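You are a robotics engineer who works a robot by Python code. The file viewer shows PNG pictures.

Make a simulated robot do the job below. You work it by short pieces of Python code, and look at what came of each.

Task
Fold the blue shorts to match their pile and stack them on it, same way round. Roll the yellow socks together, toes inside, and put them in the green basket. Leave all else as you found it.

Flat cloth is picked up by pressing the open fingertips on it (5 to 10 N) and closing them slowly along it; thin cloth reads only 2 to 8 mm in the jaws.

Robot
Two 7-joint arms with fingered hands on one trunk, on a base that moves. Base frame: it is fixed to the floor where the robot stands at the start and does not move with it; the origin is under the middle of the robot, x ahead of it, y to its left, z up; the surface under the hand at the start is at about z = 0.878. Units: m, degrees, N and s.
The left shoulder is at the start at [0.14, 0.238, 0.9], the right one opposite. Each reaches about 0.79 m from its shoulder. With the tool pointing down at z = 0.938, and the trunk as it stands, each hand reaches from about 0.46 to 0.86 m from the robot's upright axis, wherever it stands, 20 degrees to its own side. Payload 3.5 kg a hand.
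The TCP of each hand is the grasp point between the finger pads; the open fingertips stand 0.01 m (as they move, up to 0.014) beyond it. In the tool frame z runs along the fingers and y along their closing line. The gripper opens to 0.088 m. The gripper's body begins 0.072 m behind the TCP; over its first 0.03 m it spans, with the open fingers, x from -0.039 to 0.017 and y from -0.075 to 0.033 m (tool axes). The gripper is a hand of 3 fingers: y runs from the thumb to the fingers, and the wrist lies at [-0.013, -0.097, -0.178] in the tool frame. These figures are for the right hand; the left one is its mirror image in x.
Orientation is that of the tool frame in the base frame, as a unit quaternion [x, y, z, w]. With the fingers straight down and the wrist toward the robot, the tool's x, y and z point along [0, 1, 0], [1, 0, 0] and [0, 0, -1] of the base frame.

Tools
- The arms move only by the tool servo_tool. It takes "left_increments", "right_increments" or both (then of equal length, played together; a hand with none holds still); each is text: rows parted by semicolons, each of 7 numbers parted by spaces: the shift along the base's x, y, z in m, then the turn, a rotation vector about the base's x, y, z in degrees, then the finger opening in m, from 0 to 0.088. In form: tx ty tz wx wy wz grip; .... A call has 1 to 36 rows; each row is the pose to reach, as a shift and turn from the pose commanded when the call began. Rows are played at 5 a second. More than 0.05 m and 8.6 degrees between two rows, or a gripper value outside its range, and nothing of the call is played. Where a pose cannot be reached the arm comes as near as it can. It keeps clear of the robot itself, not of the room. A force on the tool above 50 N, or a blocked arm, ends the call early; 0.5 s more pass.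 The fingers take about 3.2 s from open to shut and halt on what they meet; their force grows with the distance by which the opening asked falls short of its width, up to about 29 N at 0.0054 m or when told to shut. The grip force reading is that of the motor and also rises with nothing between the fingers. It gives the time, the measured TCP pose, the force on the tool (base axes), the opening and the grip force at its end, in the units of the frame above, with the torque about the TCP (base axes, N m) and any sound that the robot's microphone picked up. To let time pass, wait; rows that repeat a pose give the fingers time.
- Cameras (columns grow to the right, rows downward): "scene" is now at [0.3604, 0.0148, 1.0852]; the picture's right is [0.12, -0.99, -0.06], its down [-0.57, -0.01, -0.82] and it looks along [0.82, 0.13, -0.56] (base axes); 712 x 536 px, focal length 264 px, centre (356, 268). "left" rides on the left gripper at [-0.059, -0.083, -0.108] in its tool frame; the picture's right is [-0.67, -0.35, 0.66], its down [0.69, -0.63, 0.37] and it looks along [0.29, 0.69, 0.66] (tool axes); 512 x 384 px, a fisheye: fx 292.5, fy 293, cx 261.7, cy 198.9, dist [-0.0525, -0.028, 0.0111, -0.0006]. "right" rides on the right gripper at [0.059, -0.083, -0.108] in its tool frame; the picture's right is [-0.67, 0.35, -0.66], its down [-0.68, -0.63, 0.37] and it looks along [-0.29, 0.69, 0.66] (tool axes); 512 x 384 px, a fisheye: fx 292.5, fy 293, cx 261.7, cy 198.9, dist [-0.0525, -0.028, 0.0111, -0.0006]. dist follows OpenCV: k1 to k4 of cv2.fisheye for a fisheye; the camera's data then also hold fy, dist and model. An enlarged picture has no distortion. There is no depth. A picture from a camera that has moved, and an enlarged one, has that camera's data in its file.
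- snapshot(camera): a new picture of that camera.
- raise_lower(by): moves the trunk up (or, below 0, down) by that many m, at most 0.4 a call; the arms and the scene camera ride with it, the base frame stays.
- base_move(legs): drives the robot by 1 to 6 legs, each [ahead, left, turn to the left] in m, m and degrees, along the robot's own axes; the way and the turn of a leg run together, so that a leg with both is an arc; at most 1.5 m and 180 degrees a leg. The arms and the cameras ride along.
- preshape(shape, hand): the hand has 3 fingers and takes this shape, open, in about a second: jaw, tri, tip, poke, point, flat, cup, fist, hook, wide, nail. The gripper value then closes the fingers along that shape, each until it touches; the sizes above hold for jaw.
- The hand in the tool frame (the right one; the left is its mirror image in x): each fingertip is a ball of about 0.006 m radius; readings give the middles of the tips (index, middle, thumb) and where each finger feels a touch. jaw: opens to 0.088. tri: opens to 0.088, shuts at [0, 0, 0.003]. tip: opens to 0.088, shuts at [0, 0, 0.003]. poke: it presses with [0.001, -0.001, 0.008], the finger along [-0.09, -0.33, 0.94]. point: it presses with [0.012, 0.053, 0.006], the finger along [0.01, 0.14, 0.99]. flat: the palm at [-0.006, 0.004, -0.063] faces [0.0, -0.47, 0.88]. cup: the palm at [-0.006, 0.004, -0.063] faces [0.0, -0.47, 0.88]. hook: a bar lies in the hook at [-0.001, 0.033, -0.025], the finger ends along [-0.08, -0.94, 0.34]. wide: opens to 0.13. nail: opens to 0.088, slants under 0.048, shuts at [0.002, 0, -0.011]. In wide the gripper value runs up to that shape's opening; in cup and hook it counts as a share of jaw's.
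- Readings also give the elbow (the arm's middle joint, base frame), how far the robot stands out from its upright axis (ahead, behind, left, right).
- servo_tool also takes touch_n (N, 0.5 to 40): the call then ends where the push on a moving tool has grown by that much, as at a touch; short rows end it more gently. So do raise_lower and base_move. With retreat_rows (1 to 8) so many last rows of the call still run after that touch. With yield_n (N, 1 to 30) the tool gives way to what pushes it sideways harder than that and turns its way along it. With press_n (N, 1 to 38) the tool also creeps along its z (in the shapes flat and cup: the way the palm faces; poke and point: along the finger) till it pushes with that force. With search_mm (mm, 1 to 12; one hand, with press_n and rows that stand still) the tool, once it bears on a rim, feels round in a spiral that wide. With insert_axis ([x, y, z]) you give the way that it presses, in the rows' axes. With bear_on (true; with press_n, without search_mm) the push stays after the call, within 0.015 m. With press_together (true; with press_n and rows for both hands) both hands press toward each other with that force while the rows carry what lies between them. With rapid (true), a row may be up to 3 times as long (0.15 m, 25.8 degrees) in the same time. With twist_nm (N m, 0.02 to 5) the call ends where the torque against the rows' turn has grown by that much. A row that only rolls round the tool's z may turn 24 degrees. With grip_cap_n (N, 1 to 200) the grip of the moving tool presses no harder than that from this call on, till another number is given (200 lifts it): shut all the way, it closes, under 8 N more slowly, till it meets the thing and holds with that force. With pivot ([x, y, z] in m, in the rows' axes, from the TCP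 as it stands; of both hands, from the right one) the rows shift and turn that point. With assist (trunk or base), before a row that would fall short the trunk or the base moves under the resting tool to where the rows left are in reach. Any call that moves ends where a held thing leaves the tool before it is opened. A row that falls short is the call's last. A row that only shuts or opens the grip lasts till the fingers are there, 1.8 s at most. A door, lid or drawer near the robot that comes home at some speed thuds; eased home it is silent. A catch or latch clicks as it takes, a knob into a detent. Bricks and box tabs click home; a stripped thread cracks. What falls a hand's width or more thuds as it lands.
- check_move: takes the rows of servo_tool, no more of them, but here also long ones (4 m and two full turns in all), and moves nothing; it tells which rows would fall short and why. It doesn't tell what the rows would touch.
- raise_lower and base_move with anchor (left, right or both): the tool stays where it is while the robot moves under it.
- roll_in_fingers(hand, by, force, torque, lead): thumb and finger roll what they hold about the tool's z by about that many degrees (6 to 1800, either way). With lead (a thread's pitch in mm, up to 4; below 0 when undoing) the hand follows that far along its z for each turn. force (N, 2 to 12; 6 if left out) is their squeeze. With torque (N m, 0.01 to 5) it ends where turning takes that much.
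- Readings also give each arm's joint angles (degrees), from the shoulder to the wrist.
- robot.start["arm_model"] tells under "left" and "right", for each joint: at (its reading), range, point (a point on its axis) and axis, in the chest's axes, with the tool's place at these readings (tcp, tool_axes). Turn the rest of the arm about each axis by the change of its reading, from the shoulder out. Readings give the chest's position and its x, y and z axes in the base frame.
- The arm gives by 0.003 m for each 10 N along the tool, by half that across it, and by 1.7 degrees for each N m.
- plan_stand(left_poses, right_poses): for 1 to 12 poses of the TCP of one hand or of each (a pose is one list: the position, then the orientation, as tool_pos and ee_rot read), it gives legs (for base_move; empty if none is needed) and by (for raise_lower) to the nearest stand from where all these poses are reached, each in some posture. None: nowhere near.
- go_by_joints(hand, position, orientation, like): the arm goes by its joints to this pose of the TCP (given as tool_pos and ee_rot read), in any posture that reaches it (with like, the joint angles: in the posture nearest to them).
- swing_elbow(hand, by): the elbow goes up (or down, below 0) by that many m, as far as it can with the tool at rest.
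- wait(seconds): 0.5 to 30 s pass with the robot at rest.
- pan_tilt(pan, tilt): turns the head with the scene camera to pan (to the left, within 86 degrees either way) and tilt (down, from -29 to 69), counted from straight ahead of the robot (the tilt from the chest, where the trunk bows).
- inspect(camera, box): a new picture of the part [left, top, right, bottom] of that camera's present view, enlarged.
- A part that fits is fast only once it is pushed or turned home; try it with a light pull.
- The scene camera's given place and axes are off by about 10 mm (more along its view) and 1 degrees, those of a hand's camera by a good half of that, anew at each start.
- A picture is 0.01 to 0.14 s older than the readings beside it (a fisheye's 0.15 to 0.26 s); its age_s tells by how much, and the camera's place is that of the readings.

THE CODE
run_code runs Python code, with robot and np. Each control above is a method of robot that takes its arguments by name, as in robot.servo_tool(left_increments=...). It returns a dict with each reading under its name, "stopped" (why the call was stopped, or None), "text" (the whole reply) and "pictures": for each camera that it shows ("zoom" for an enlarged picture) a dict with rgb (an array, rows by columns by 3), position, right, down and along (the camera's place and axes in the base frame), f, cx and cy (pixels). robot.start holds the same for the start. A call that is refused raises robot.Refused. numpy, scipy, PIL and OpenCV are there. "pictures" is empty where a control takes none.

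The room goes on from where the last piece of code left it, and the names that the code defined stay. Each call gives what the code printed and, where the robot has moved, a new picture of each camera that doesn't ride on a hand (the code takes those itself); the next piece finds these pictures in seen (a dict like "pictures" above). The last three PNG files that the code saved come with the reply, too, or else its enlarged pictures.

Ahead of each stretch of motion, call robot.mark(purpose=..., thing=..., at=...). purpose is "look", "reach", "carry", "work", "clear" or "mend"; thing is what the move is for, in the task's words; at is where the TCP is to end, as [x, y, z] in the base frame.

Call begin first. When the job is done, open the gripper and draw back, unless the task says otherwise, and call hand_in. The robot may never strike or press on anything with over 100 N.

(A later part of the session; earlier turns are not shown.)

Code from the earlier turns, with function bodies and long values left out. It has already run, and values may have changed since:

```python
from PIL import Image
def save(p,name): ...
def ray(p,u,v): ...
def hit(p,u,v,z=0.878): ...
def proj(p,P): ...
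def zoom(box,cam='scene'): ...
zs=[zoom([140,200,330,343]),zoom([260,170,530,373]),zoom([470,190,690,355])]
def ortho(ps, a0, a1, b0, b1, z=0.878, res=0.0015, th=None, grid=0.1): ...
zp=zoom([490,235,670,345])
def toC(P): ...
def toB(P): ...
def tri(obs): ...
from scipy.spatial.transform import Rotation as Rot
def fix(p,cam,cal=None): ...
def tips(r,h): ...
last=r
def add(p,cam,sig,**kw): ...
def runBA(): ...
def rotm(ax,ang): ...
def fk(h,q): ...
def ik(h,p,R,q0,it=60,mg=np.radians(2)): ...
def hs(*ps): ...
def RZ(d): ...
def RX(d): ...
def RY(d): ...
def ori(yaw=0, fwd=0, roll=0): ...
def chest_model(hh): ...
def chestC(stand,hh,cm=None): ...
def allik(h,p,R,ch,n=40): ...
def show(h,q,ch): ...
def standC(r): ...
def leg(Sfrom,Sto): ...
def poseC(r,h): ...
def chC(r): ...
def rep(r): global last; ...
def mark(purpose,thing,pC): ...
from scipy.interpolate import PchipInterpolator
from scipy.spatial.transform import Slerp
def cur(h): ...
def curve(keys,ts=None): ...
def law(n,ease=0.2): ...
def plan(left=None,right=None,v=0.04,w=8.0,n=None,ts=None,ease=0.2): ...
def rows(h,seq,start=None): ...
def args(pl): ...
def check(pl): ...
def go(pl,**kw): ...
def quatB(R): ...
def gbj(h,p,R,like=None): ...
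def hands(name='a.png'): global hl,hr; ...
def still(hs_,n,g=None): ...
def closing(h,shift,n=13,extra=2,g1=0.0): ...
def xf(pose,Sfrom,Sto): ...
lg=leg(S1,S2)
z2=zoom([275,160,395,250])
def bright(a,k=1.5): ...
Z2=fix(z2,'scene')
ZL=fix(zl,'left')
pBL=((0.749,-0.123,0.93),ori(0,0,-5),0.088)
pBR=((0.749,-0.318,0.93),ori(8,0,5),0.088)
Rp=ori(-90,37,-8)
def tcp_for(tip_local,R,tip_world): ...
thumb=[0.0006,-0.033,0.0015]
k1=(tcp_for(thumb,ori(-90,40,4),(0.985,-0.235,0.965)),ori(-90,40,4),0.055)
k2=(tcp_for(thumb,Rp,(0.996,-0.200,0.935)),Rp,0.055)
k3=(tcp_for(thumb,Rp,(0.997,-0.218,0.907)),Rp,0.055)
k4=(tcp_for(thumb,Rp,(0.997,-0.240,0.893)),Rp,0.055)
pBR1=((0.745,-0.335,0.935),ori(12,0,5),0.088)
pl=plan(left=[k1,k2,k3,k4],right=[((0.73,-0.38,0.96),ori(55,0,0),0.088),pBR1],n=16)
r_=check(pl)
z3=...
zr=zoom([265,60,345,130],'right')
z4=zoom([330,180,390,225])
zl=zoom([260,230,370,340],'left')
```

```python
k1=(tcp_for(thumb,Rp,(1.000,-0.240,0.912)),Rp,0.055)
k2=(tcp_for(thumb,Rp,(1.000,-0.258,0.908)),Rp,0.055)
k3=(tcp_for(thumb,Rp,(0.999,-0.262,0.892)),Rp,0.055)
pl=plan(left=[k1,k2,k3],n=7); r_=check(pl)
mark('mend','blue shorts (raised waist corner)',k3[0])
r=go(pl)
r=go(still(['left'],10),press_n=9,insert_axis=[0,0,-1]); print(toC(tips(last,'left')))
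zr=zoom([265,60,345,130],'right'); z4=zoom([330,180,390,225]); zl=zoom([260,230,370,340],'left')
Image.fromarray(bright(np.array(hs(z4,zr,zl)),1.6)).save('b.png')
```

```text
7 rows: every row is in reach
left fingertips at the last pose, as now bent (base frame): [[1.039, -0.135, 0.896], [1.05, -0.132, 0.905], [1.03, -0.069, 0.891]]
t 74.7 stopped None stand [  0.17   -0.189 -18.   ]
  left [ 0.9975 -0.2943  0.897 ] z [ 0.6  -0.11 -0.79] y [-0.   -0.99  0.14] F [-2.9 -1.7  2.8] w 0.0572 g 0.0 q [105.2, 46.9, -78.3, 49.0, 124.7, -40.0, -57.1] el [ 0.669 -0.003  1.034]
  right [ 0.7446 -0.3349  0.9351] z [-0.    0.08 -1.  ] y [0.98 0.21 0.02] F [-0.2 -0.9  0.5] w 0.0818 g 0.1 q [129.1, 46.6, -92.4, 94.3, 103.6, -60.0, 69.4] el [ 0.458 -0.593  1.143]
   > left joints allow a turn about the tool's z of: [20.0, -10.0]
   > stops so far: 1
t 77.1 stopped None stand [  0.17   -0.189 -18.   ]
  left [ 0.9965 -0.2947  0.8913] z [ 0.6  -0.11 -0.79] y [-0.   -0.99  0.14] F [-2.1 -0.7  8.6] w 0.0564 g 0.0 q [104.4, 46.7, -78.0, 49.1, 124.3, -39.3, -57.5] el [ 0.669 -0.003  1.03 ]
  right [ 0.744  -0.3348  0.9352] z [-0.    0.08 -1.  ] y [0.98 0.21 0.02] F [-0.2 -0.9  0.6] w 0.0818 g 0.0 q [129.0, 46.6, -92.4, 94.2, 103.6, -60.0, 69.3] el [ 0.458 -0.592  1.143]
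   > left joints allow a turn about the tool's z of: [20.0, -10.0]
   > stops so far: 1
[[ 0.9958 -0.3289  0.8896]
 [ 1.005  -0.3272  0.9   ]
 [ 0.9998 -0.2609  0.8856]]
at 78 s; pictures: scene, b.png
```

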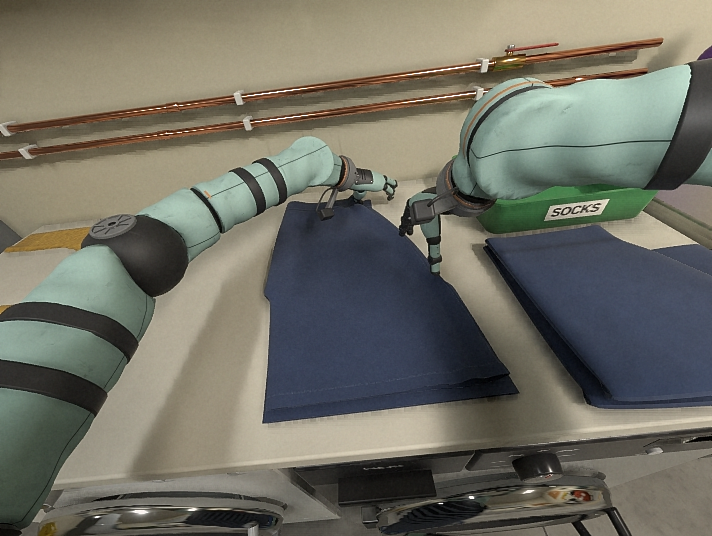

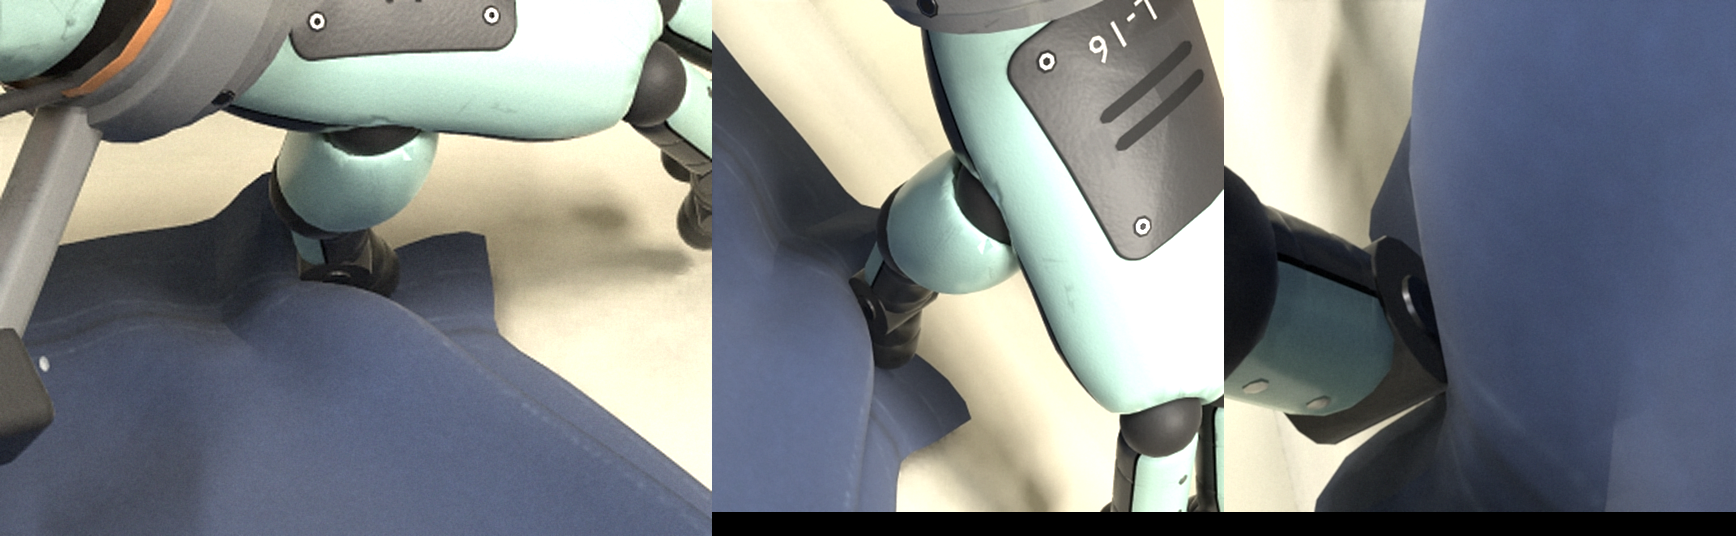

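```python
k1=(tcp_for(thumb,Rp,(1.000,-0.268,0.905)),Rp,0.055)
k2=(tcp_for(thumb,Rp,(0.998,-0.272,0.94)),Rp,0.055)
mark('mend','blue shorts (raised waist corner)',k2[0])
r=go(plan(left=[k1,k2],n=4))
zr=zoom([265,60,345,130],'right'); z4=zoom([330,180,390,225]); zl=zoom([290,230,450,384],'left')
Image.fromarray(bright(np.array(hs(z4,zr,zl)),1.6)).save('b.png')
```

```text
t 79.1 stopped None stand [  0.17   -0.189 -18.   ]
  left [ 0.9976 -0.304   0.9425] z [ 0.6  -0.12 -0.79] y [-0.   -0.99  0.15] F [-1.2 -2.6  1.8] w 0.0567 g 0.0 q [109.2, 45.3, -76.0, 45.1, 125.4, -46.1, -54.5] el [ 0.668 -0.017  1.052]
  right [ 0.7445 -0.3348  0.9354] z [-0.    0.08 -1.  ] y [0.98 0.21 0.02] F [-0.4 -1.1  1. ] w 0.0818 g 0.1 q [129.1, 46.6, -92.3, 94.3, 103.6, -60.0, 69.4] el [ 0.458 -0.593  1.143]
   > left joints allow a turn about the tool's z of: [10.0, -20.0]
   > stops so far: 1
at 80 s; pictures: scene, b.png
```

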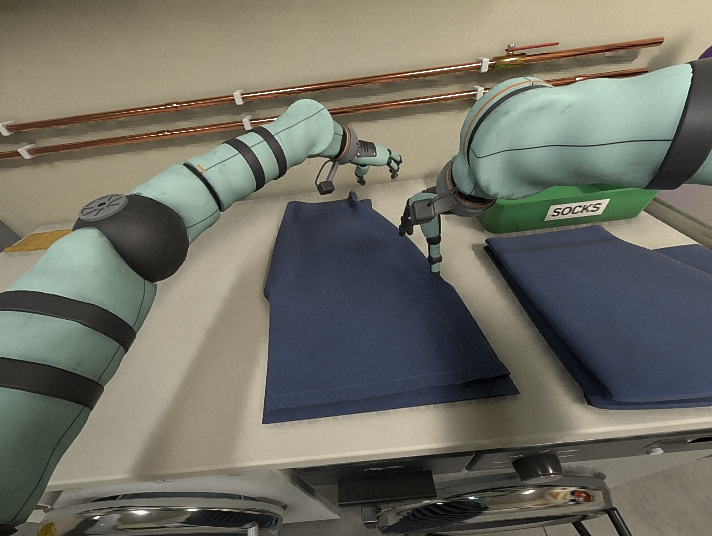

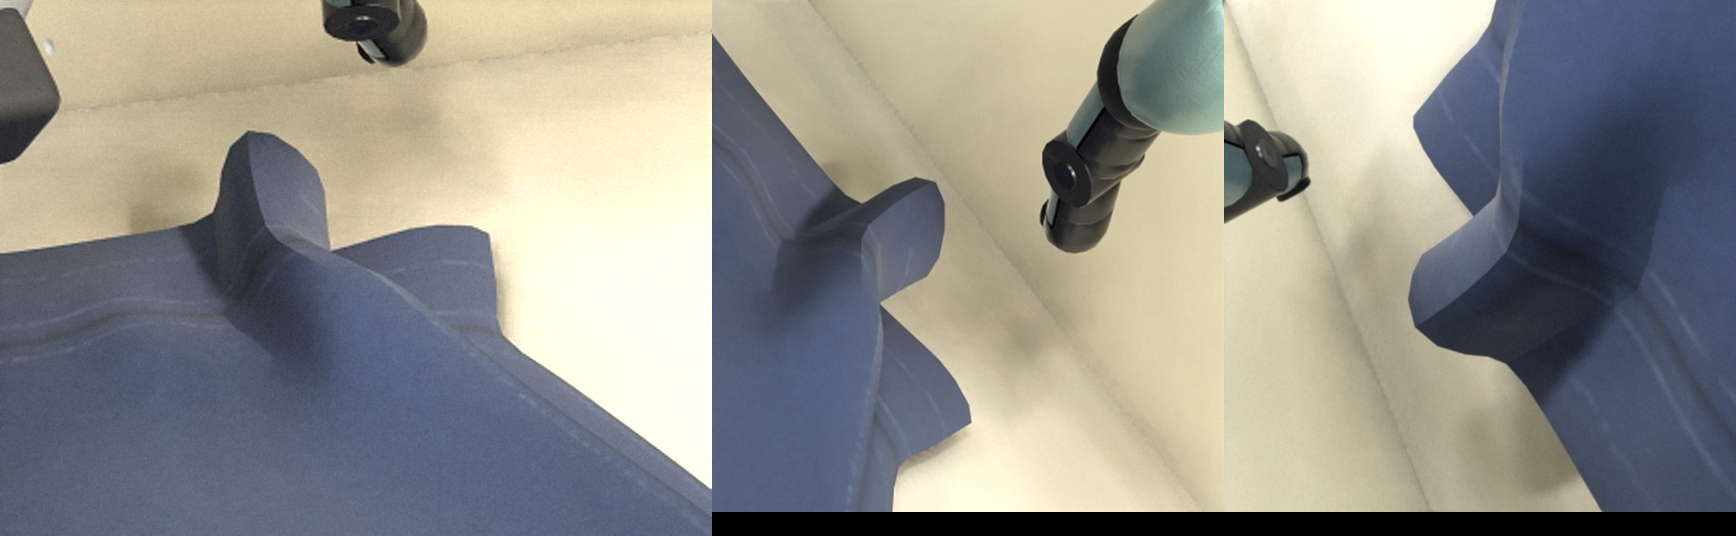

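```python
gL=((0.749,-0.122,0.8945),ori(0,0,-4),0.088); gR=((0.749,-0.324,0.8945),ori(10,0,4),0.088)
pl=plan(left=[((0.93,-0.25,0.985),ori(-65,28,-2),0.068),((0.765,-0.13,0.945),ori(-5,2,-4),0.088),gL],
        right=[((0.745,-0.334,0.934),ori(12,0,5),0.088),((0.748,-0.326,0.925),ori(10,0,4),0.088),gR],ts=[0,0.27,0.85,1]); r_=check(pl)
if 'every row' in r_['text']:
    mark('reach','blue shorts (cross-fold line)',gL[0])
    r=go(pl)
    r=go(still(['left','right'],8),press_n=9,insert_axis=[0,0,-1]); print(toC(tips(last,'left')),toC(tips(last,'right')))
    hands()
```

```text
17 rows: every row is in reach
left fingertips at the last pose, as now bent (base frame): [[0.792, 0.021, 0.891], [0.789, 0.035, 0.891], [0.725, 0.013, 0.892]]
right fingertips at the last pose, as now bent (base frame): [[0.841, -0.155, 0.893], [0.846, -0.168, 0.891], [0.749, -0.195, 0.893]]
t 85.7 stopped None stand [  0.17   -0.189 -18.   ]
  left [ 0.7484 -0.1221  0.8947] z [-0.   -0.06 -1.  ] y [ 1.  0. -0.] F [ 0.6 -0.   3.4] w 0.0834 g 0.1 q [143.3, 85.0, -120.7, 129.3, 90.4, -75.9, 118.1] el [0.571 0.164 1.163]
  right [ 0.7489 -0.3237  0.8944] z [-0.01  0.07 -1.  ] y [0.98 0.17 0.01] F [ 0.  -0.3  1.1] w 0.0818 g 0.0 q [126.6, 42.7, -94.9, 94.2, 96.5, -58.3, 76.6] el [ 0.473 -0.581  1.128]
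   > left joints allow a turn about the tool's z of: [130.0, -70.0]
   > right joints allow a turn about the tool's z of: [80.0, -110.0]
   > stops so far: 1
t 87.9 stopped None stand [  0.17   -0.189 -18.   ]
  left [ 0.7482 -0.1225  0.8896] z [ 0.01 -0.07 -1.  ] y [1.   0.   0.01] F [ 0.9 -0.7  7.7] w 0.0826 g 0.0 q [142.3, 84.7, -120.8, 129.5, 88.6, -75.5, 119.0] el [0.574 0.162 1.161]
  right [ 0.7487 -0.3236  0.8906] z [ 0.    0.07 -1.  ] y [0.99 0.17 0.02] F [-0.7 -2.3  9. ] w 0.081 g 0.0 q [126.1, 42.6, -95.1, 94.5, 94.6, -57.7, 77.7] el [ 0.473 -0.581  1.126]
   > left joints allow a turn about the tool's z of: [130.0, -70.0]
   > right joints allow a turn about the tool's z of: [80.0, -110.0]
   > stops so far: 1
[[ 0.7968 -0.1277  0.8878]
 [ 0.7987 -0.1129  0.8867]
 [ 0.6981 -0.1228  0.8882]] [[ 0.7975 -0.31    0.8899]
 [ 0.7996 -0.3236  0.888 ]
 [ 0.6994 -0.3319  0.8888]]
at 88 s; pictures: scene, a.png
```

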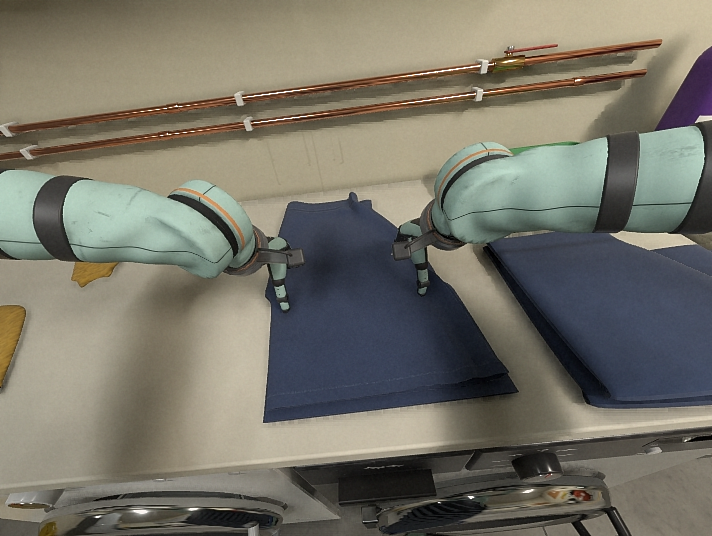

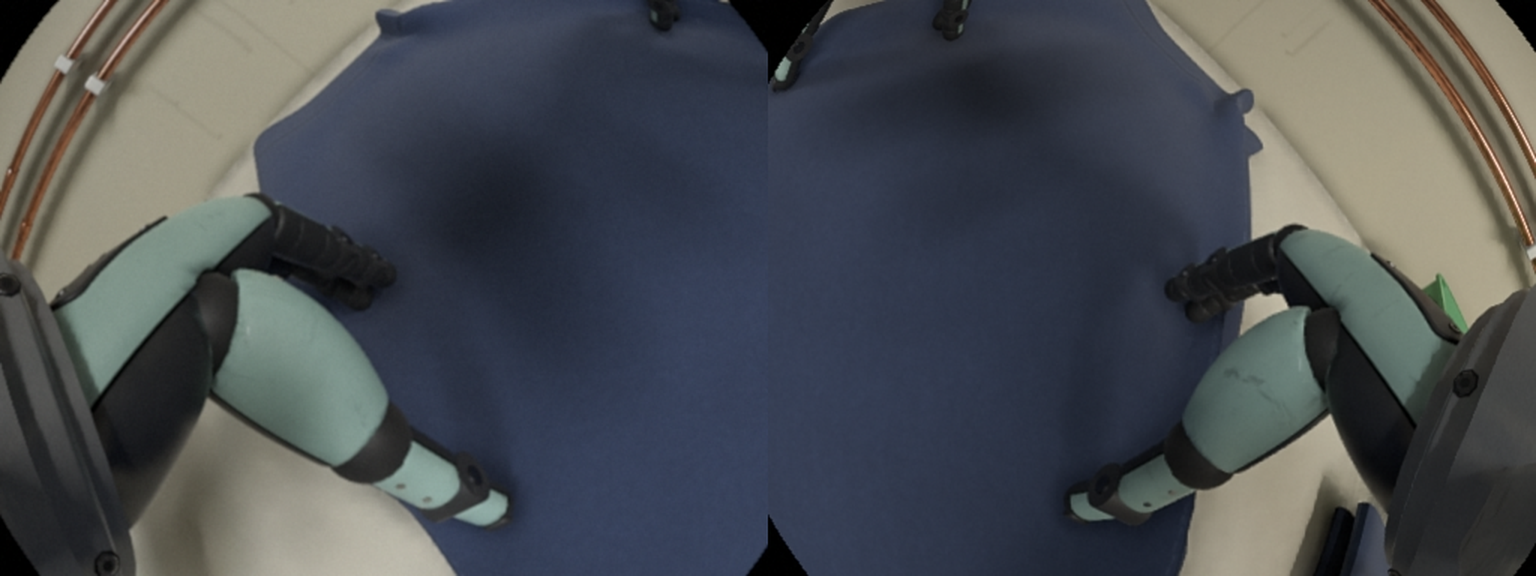

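```python
mark('work','blue shorts (gather the cross fold)',gL[0])
r=go({'left':closing('left',(0,0,0),n=18),'right':closing('right',(0,0,0),n=18)},press_n=9,insert_axis=[0,0,-1])
print(toC(tips(last,'left')),toC(tips(last,'right')))
hands(); z=zoom([230,150,560,440]); save(z,'b.png')
```

```text
t 96.9 stopped None stand [  0.17   -0.189 -18.   ]
  left [ 0.7482 -0.1225  0.8896] z [ 0.   -0.07 -1.  ] y [1. 0. 0.] F [ 2.3 -2.   9.1] w 0.0122 g 28.7 q [142.1, 84.7, -120.6, 129.5, 88.7, -75.4, 118.8] el [0.574 0.162 1.161]
  right [ 0.7486 -0.3224  0.8907] z [ 0.    0.07 -1.  ] y [0.99 0.17 0.02] F [-0.7  1.2 10.3] w 0.0105 g 28.6 q [126.2, 42.4, -95.1, 94.5, 94.7, -57.9, 77.8] el [ 0.474 -0.58   1.126]
   > left joints allow a turn about the tool's z of: [130.0, -70.0]
   > right joints allow a turn about the tool's z of: [80.0, -110.0]
   > stops so far: 1
[[ 0.7594 -0.1274  0.8876]
 [ 0.759  -0.1123  0.8863]
 [ 0.7418 -0.1249  0.8896]] [[ 0.7583 -0.316   0.8881]
 [ 0.7633 -0.3281  0.8883]
 [ 0.7449 -0.3213  0.891 ]]
at 97 s; pictures: scene, a.png, b.png
```

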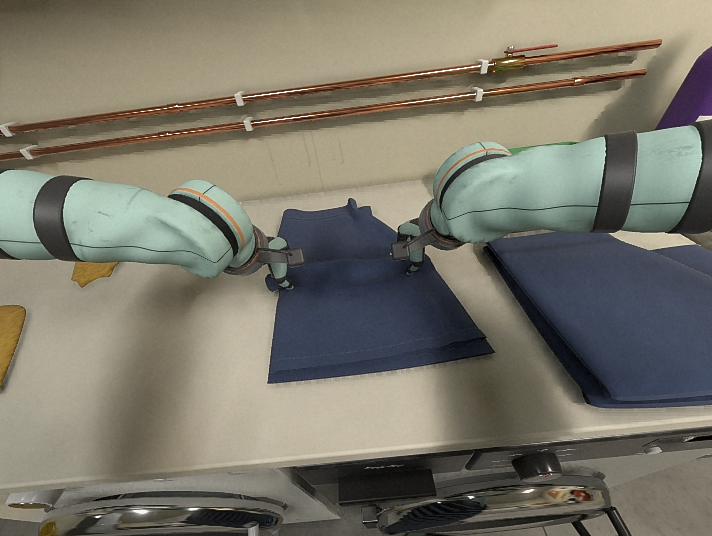

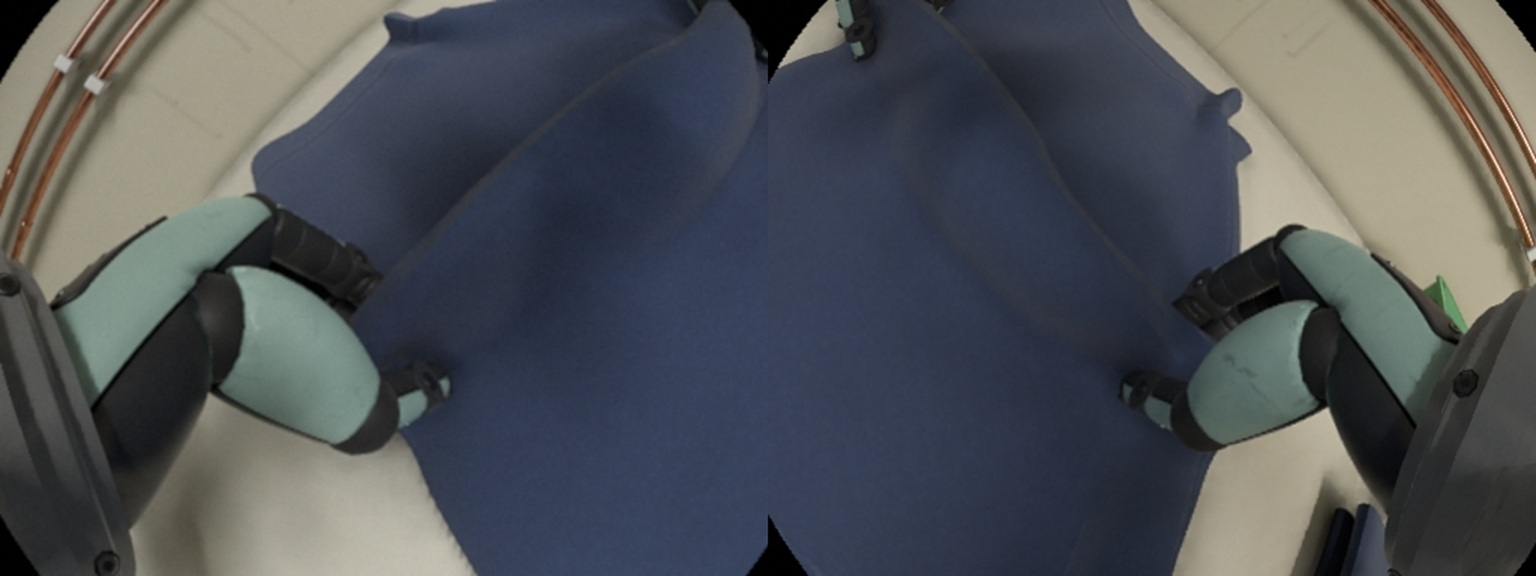

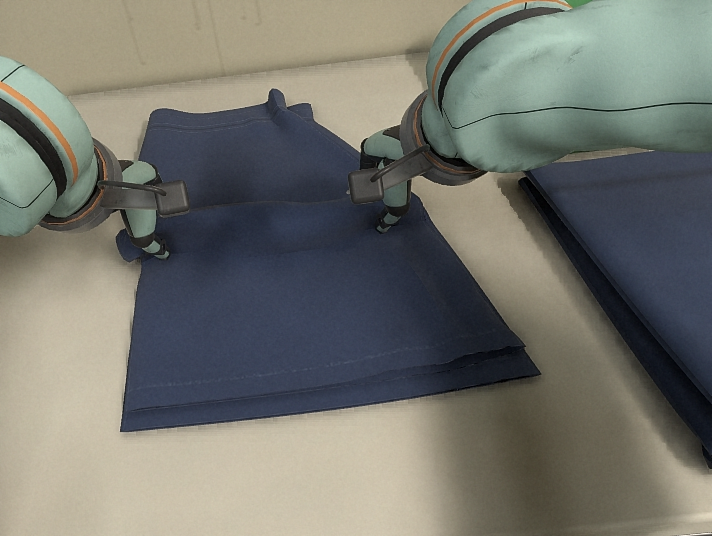

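```python
p9=seen['scene']; P9=fix(p9,'scene'); Z=fix(z,'scene')
for n,uv,zz in [('hem lower L',(120,431),.881),('hem lower R',(541,374),.881),('hem upper L',(127,409),.884),('hem upper R',(525,346),.888),('waist L',(151,110),.897),('waist mid',(215,111),.886),('waist lowR',(312,104),.89),('left edge',(116,240),.895)]:
    print(n,toC(hit(Z,*uv,zz)))
zp2=zoom([470,200,712,420])
a=ortho([P9,Z],0.48,1.08,-0.5,0.0,z=0.886,res=0.0008,grid=0.05); b=ortho([fix(zp,'scene'),fix(zs[2],'scene')],0.48,1.08,-0.9,-0.4,z=0.905,res=0.0008,grid=0.05); c=ortho([fix(zp2,'scene')],0.48,1.08,-0.9,-0.4,z=0.905,res=0.0008,grid=0.05)
Image.fromarray(bright(np.hstack([a,b,c]))).save('a.png')
```

```text
hem lower L [ 0.5877 -0.113   0.881 ]
hem lower R [ 0.5949 -0.3971  0.881 ]
hem upper L [ 0.6013 -0.1163  0.884 ]
hem upper R [ 0.6126 -0.3926  0.888 ]
waist L [ 0.9991 -0.0804  0.897 ]
waist mid [ 0.9962 -0.161   0.886 ]
waist lowR [ 0.9762 -0.2846  0.89  ]
left edge [ 0.7625 -0.0807  0.895 ]
at 97 s; pictures: a.png
```

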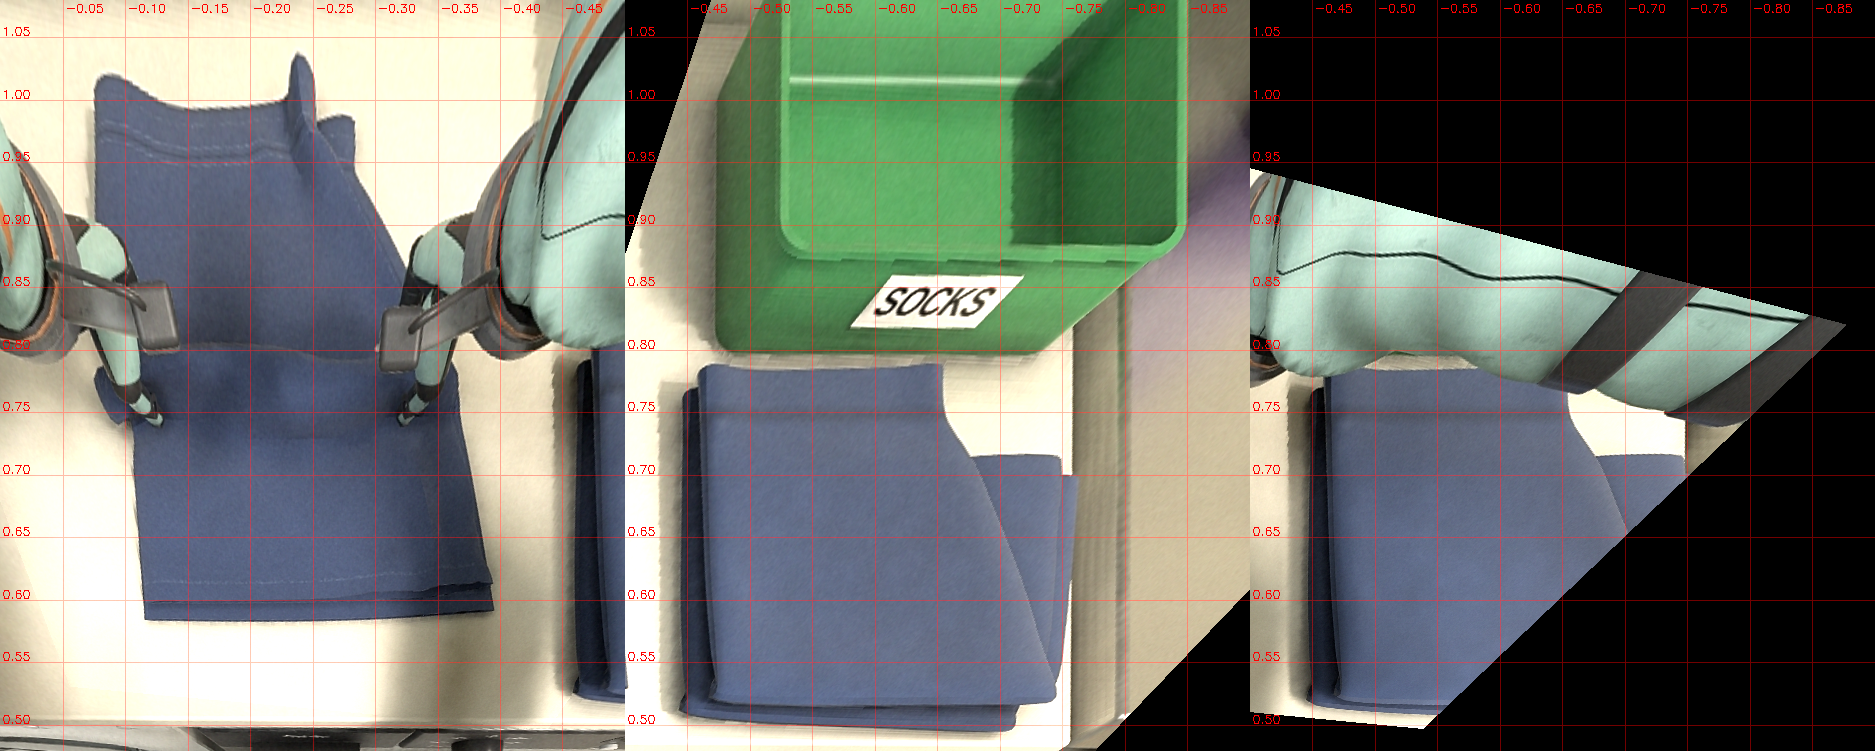

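```python
G0={h:cur(h) for h in ('left','right')}; C0=(G0['left'][0]+G0['right'][0])/2
def pair(c,yaw=0,tilt=0,g=0.0,spread=0.0):
    Rr=RZ(yaw)@RY(-tilt); o={}
    for h,s in (('left',1),('right',-1)):
        o[h]=(np.array(c)+Rr@(G0[h][0]-C0+np.array([0,s*spread,0])),Rr@G0[h][1],g)
    return o
def pkeys(ks): return {h:[k[h] for k in ks] for h in ('left','right')}
Sn=standC(last); S3=np.array([0.06,-0.605,0.0])
lift=[pair((0.752,-0.2225,1.01),0,2),pair((0.762,-0.245,1.115),-4,9),pair((0.785,-0.335,1.17),-18,15)]
z0=0.905
lay=[pair((0.770,-0.605,z0+0.245),0,15),pair((0.735,-0.605,z0+0.215),0,15),pair((0.675,-0.605,z0+0.155),0,20),pair((0.61,-0.605,z0+0.095),0,35),pair((0.555,-0.605,z0+0.025),0,52),pair((0.48,-0.605,z0+0.04),0,52,0.03)]
layx=[{h:xf(k[h],S3,Sn) for h in k} for k in lay]
pl=plan(**pkeys(lift+layx),v=0.045); r_=check(pl)
lg=leg(Sn,S3); print(lg)
def legpath(Sa,lg,n=7):
    o=[]
    for s in np.linspace(0,1,n):
        W=np.radians(lg[2]) or 1e-6; w=W*s; V=np.array([[np.sin(w),-(1-np.cos(w))],[1-np.cos(w),np.sin(w)]])/W
        d=RZ(Sa[2])[:2,:2]@V@np.array(lg[:2]); o.append(np.array([Sa[0]+d[0],Sa[1]+d[1],Sa[2]+lg[2]*s]))
    return o
for S in legpath(Sn,lg):
    print(S.round(3),'corners',(S[:2]+RZ(S[2])[:2,:2]@[0.235,0.19]).round(3),(S[:2]+RZ(S[2])[:2,:2]@[0.235,-0.19]).round(3),'L',xf(lift[-1]['left'],Sn,S)[0].round(3),'R',xf(lift[-1]['right'],Sn,S)[0].round(3))
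```

```text
Traceback (most recent call last):
  File "code43", line 14, in <module>
    pl=plan(**pkeys(lift+layx),v=0.045); r_=check(pl)
  File "code18", line 21, in plan
    out={h:[c(s) for s in law(N,ease)] for h,c in cs.items()}; ok=True
            ~^^^
  File "code18", line 14, in <lambda>
    return lambda s:(f(s),sl(np.clip(s,0,1)).as_matrix(),float(np.interp(s,ts,G)))
                          ~~^^^^^^^^^^^^^^^^
ValueError: Interpolation times must be within the range [0.0, 0.9999999999999999], both inclusive.
at 97 s; pictures: none, as the robot has not moved
```

```python
def curve(keys,ts=None):
    P=np.array([k[0] for k in keys],float); Rs=Rot.from_matrix(np.array([k[1] for k in keys])); G=np.array([k[2] for k in keys],float)
    if ts is None:
        d=np.maximum(np.linalg.norm(np.diff(P,axis=0),axis=1)/0.04,np.degrees((Rs[1:]*Rs[:-1].inv()).magnitude())/7.5)
        d=np.maximum(d,np.abs(np.diff(G))/0.0055)+1e-3
        ts=np.concatenate([[0],np.cumsum(d)])/d.sum()
    ts=np.array(ts,float); ts[-1]=1.0
    f=PchipInterpolator(ts,P); sl=Slerp(ts,Rs)
    return lambda s:(f(min(s,1.0)),sl(np.clip(s,0,1)).as_matrix(),float(np.interp(s,ts,G)))
pl=plan(**pkeys(lift+layx),v=0.045); r_=check(pl)
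lg=leg(Sn,S3); print(lg)
def legpath(Sa,lg,n=7):
    o=[]
    for s in np.linspace(0,1,n):
        W=np.radians(lg[2]) or 1e-6; w=W*s; V=np.array([[np.sin(w),-(1-np.cos(w))],[1-np.cos(w),np.sin(w)]])/W
        d=RZ(Sa[2])[:2,:2]@V@np.array(lg[:2]); o.append(np.array([Sa[0]+d[0],Sa[1]+d[1],Sa[2]+lg[2]*s]))
    return o
for S in legpath(Sn,lg):
    print(S.round(3),'corners',(S[:2]+RZ(S[2])[:2,:2]@[0.235,0.19]).round(3),(S[:2]+RZ(S[2])[:2,:2]@[0.235,-0.19]).round(3),'L',xf(lift[-1]['left'],Sn,S)[0].round(3),'R',xf(lift[-1]['right'],Sn,S)[0].round(3))
```

```text
32 rows: left hand would fall short: row 22, 23, 24, 25, 26, 27, 28, 29, 30, 31, 32 (row 22: joint 4 at its end (1 is at the shoulder); short by 0.008 m and 1.0 degrees; the last pose is in reach with the trunk moved by 0.1 m; with assist the robot looks for a place from which the rows are in reach)
right hand would fall short: row 22, 23, 24, 25, 26, 27, 28, 29, 30, 31, 32 (row 22: joint 4 at its end (1 is at the shoulder); short by 0.017 m and 3.0 degrees; the last pose is in reach with the trunk moved by 0.1 m; with assist the robot looks for a place from which the rows are in reach)
left fingertips at the last pose, as now bent (base frame): [[0.641, -0.113, 0.95], [0.642, -0.098, 0.949], [0.628, -0.108, 0.937]]
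right fingertips at the last pose, as now bent (base frame): [[0.616, -0.3, 0.947], [0.616, -0.313, 0.949], [0.604, -0.305, 0.937]]
[-0.0438, -0.4303, 18.0]
[  0.17   -0.189 -18.   ] corners [ 0.452 -0.081] [ 0.335 -0.442] L [ 0.816 -0.24   1.169] R [ 0.754 -0.43   1.171]
[  0.143  -0.255 -15.   ] corners [ 0.419 -0.133] [ 0.321 -0.5  ] L [ 0.79  -0.273  1.169] R [ 0.739 -0.466  1.171]
[  0.119  -0.323 -12.   ] corners [ 0.388 -0.186] [ 0.309 -0.558] L [ 0.766 -0.307  1.169] R [ 0.725 -0.502  1.171]
[ 0.099 -0.392 -9.   ] corners [ 0.36  -0.242] [ 0.301 -0.617] L [ 0.744 -0.342  1.169] R [ 0.713 -0.54   1.171]
[ 0.082 -0.463 -6.   ] corners [ 0.336 -0.298] [ 0.296 -0.676] L [ 0.724 -0.379  1.169] R [ 0.704 -0.577  1.171]
[ 0.069 -0.534 -3.   ] corners [ 0.314 -0.356] [ 0.294 -0.736] L [ 0.706 -0.416  1.169] R [ 0.696 -0.616  1.171]
[ 0.06  -0.605  0.   ] corners [ 0.295 -0.415] [ 0.295 -0.795] L [ 0.69  -0.454  1.169] R [ 0.69  -0.654  1.171]
at 97 s; pictures: scene
```

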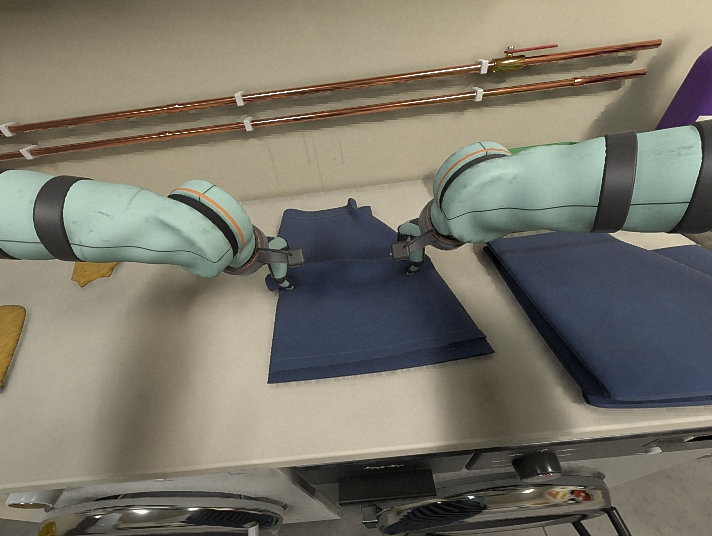

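```python
mark('carry','blue shorts',(0.749,-0.1225,1.03))
r=robot.raise_lower(by=0.14); rep(r); print(r['chest position'],r['chest axes'])
hands(); z=zoom([200,130,560,440]); save(z,'b.png')
```

```text
t 99.3 stopped None stand [  0.17   -0.189 -18.   ]
  left [ 0.7496 -0.1225  1.0251] z [-0.01 -0.06 -1.  ] y [ 1.   -0.   -0.01] F [ 1.  -0.9  2.2] w 0.0067 g 28.5 q [99.5, 76.2, -88.9, 115.8, 87.7, -81.8, 111.7] el [0.556 0.168 1.257]
  right [ 0.7504 -0.3235  1.0236] z [-0.01  0.07 -1.  ] y [0.99 0.17 0.01] F [0.5 1.  0.6] w 0.0067 g 29.0 q [98.0, 31.8, -75.9, 76.7, 91.5, -67.6, 63.5] el [ 0.438 -0.554  1.203]
   > stops so far: 1
[0.2124, -0.1524, 1.1649] [[0.9842, -0.1251, -0.1256], [0.126, 0.992, -0.0006], [0.1247, -0.0152, 0.9921]]
at 100 s; pictures: scene, a.png, b.png
```

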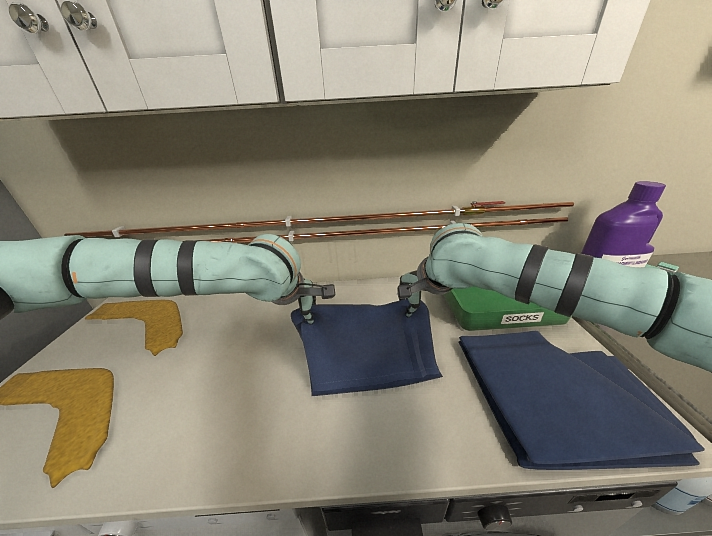

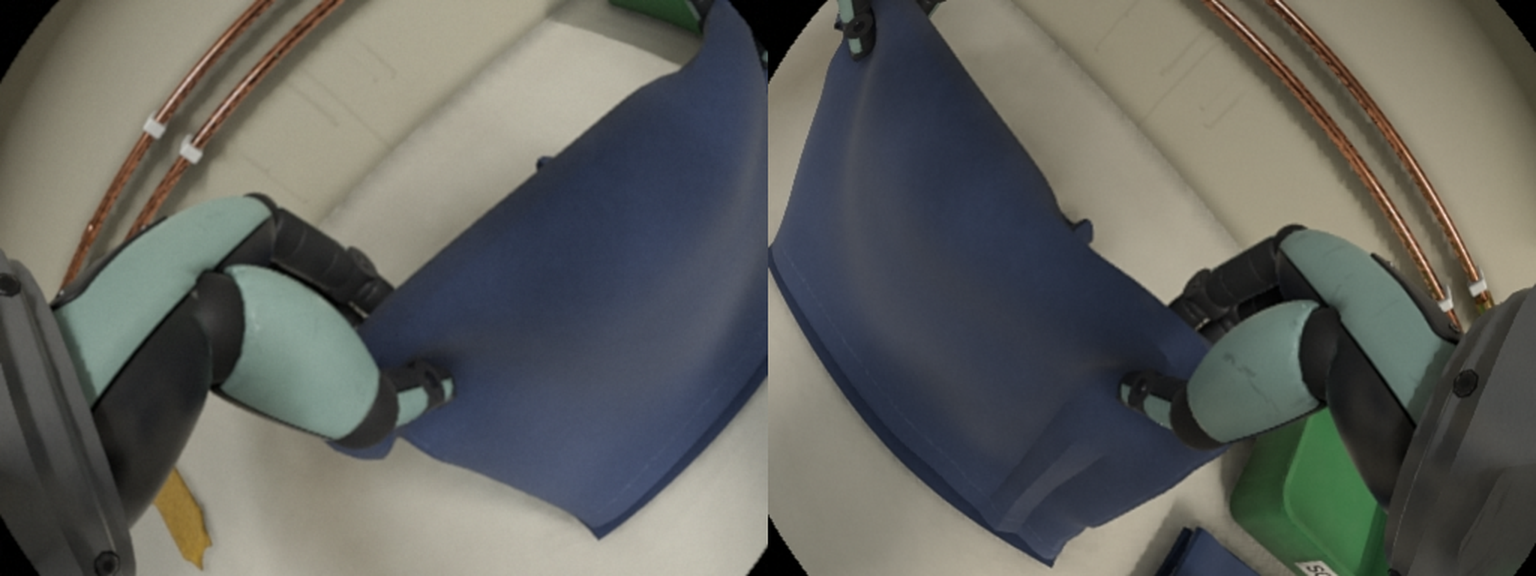

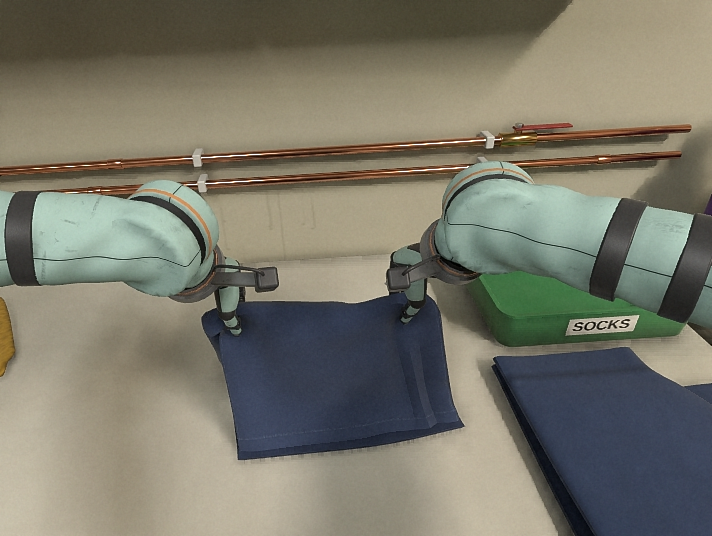

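```python
Sn=standC(last); S3=np.array([0.065,-0.59,0.0])
lift=[pair((0.760,-0.24,1.115),-4,9),pair((0.787,-0.34,1.17),-18,15)]
layx=[{h:xf(k[h],S3,Sn) for h in k} for k in lay]
pl=plan(**pkeys(lift+layx),v=0.045); r_=check(pl)
if 'every row' in r_['text']:
    mark('carry','blue shorts',lift[-1]['left'][0])
    r=go(plan(**pkeys(lift),v=0.025,w=4)); hands(); z=zoom([230,130,590,440]); save(z,'b.png')
```

```text
29 rows: every row is in reach
left fingertips at the last pose, as now bent (base frame): [[0.633, -0.127, 0.953], [0.634, -0.112, 0.952], [0.62, -0.123, 0.94]]
right fingertips at the last pose, as now bent (base frame): [[0.606, -0.313, 0.953], [0.607, -0.329, 0.954], [0.595, -0.318, 0.943]]
t 103.2 stopped None stand [  0.17   -0.189 -18.   ]
  left [ 0.8169 -0.2447  1.171 ] z [ 0.23 -0.15 -0.96] y [ 0.92 -0.3   0.26] F [-1.9  0.2 -0.2] w 0.0054 g 28.4 q [107.5, 60.9, -78.0, 92.8, 86.5, -75.6, 86.6] el [0.583 0.087 1.282]
  right [ 0.7549 -0.435   1.1725] z [ 0.27 -0.02 -0.96] y [ 0.95 -0.13  0.27] F [ 0.2  1.5 -1.3] w 0.0065 g 29.2 q [107.3, 48.5, -73.4, 86.5, 85.5, -76.9, 80.9] el [ 0.389 -0.609  1.273]
   > left joints allow a turn about the tool's z of: [110.0, -100.0]
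   > right joints allow a turn about the tool's z of: [100.0, -90.0]
   > stops so far: 1
at 104 s; pictures: scene, a.png, b.png
```

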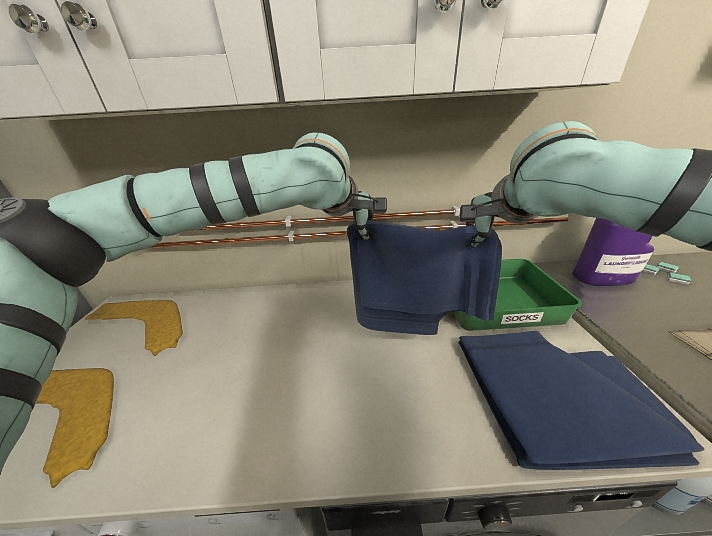

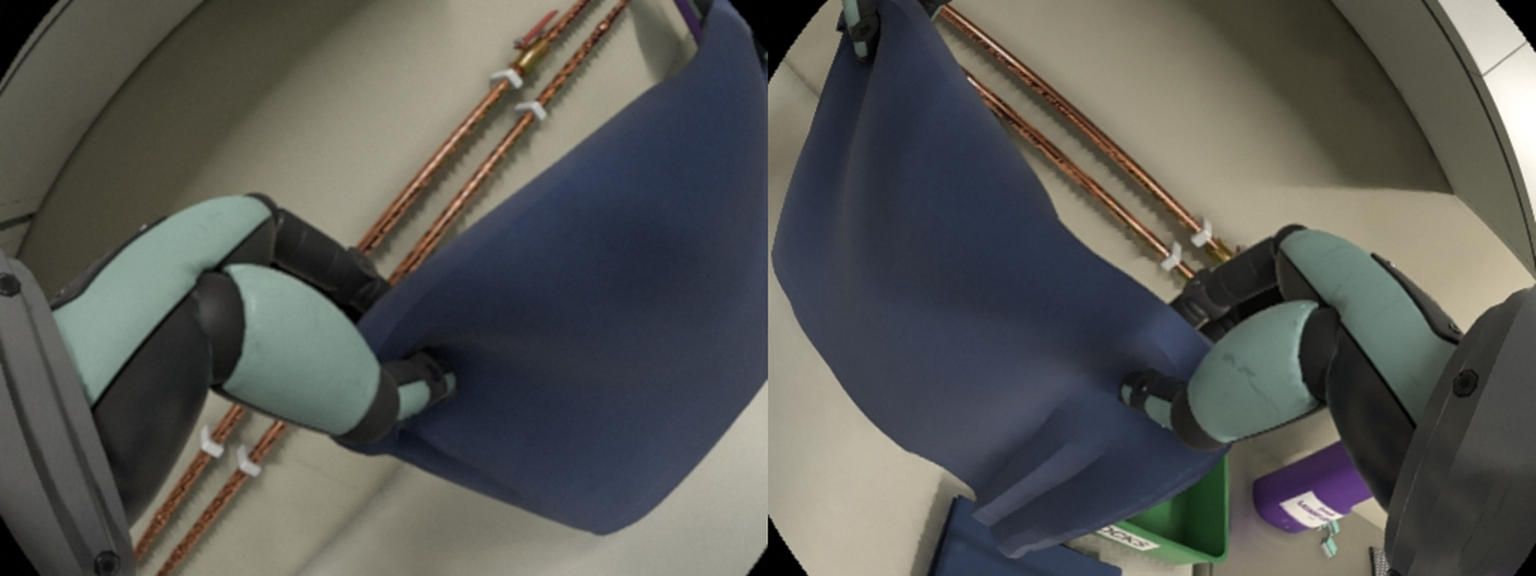

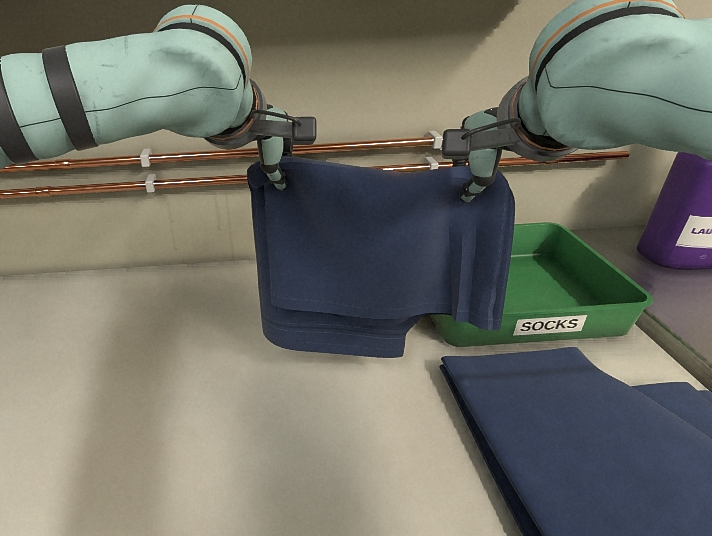

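```python
Sn=standC(last)
mark('carry','blue shorts',xf(cur('left'),Sn,S3)[0])
r=robot.base_move(legs=[leg(Sn,S3)]); rep(r); hands(); z=zoom([290,170,590,500]); save(z,'b.png')
```

```text
t 107.3 stopped None stand [ 0.067 -0.585  0.3  ]
  left [ 0.6989 -0.4376  1.171 ] z [ 0.26 -0.07 -0.96] y [0.96 0.01 0.26] F [-0.2 -0.4  0.8] w 0.0054 g 29.6 q [107.5, 60.9, -78.0, 92.8, 86.5, -75.6, 86.6] el [ 0.372 -0.194  1.282]
  right [ 0.6988 -0.6377  1.1724] z [ 0.26  0.07 -0.96] y [0.95 0.17 0.27] F [ 0.6  0.5 -1.7] w 0.0059 g 29.1 q [107.2, 48.6, -73.5, 86.9, 85.0, -77.0, 82.0] el [ 0.405 -0.917  1.273]
   > stops so far: 1
at 108 s; pictures: scene, a.png, b.png
```

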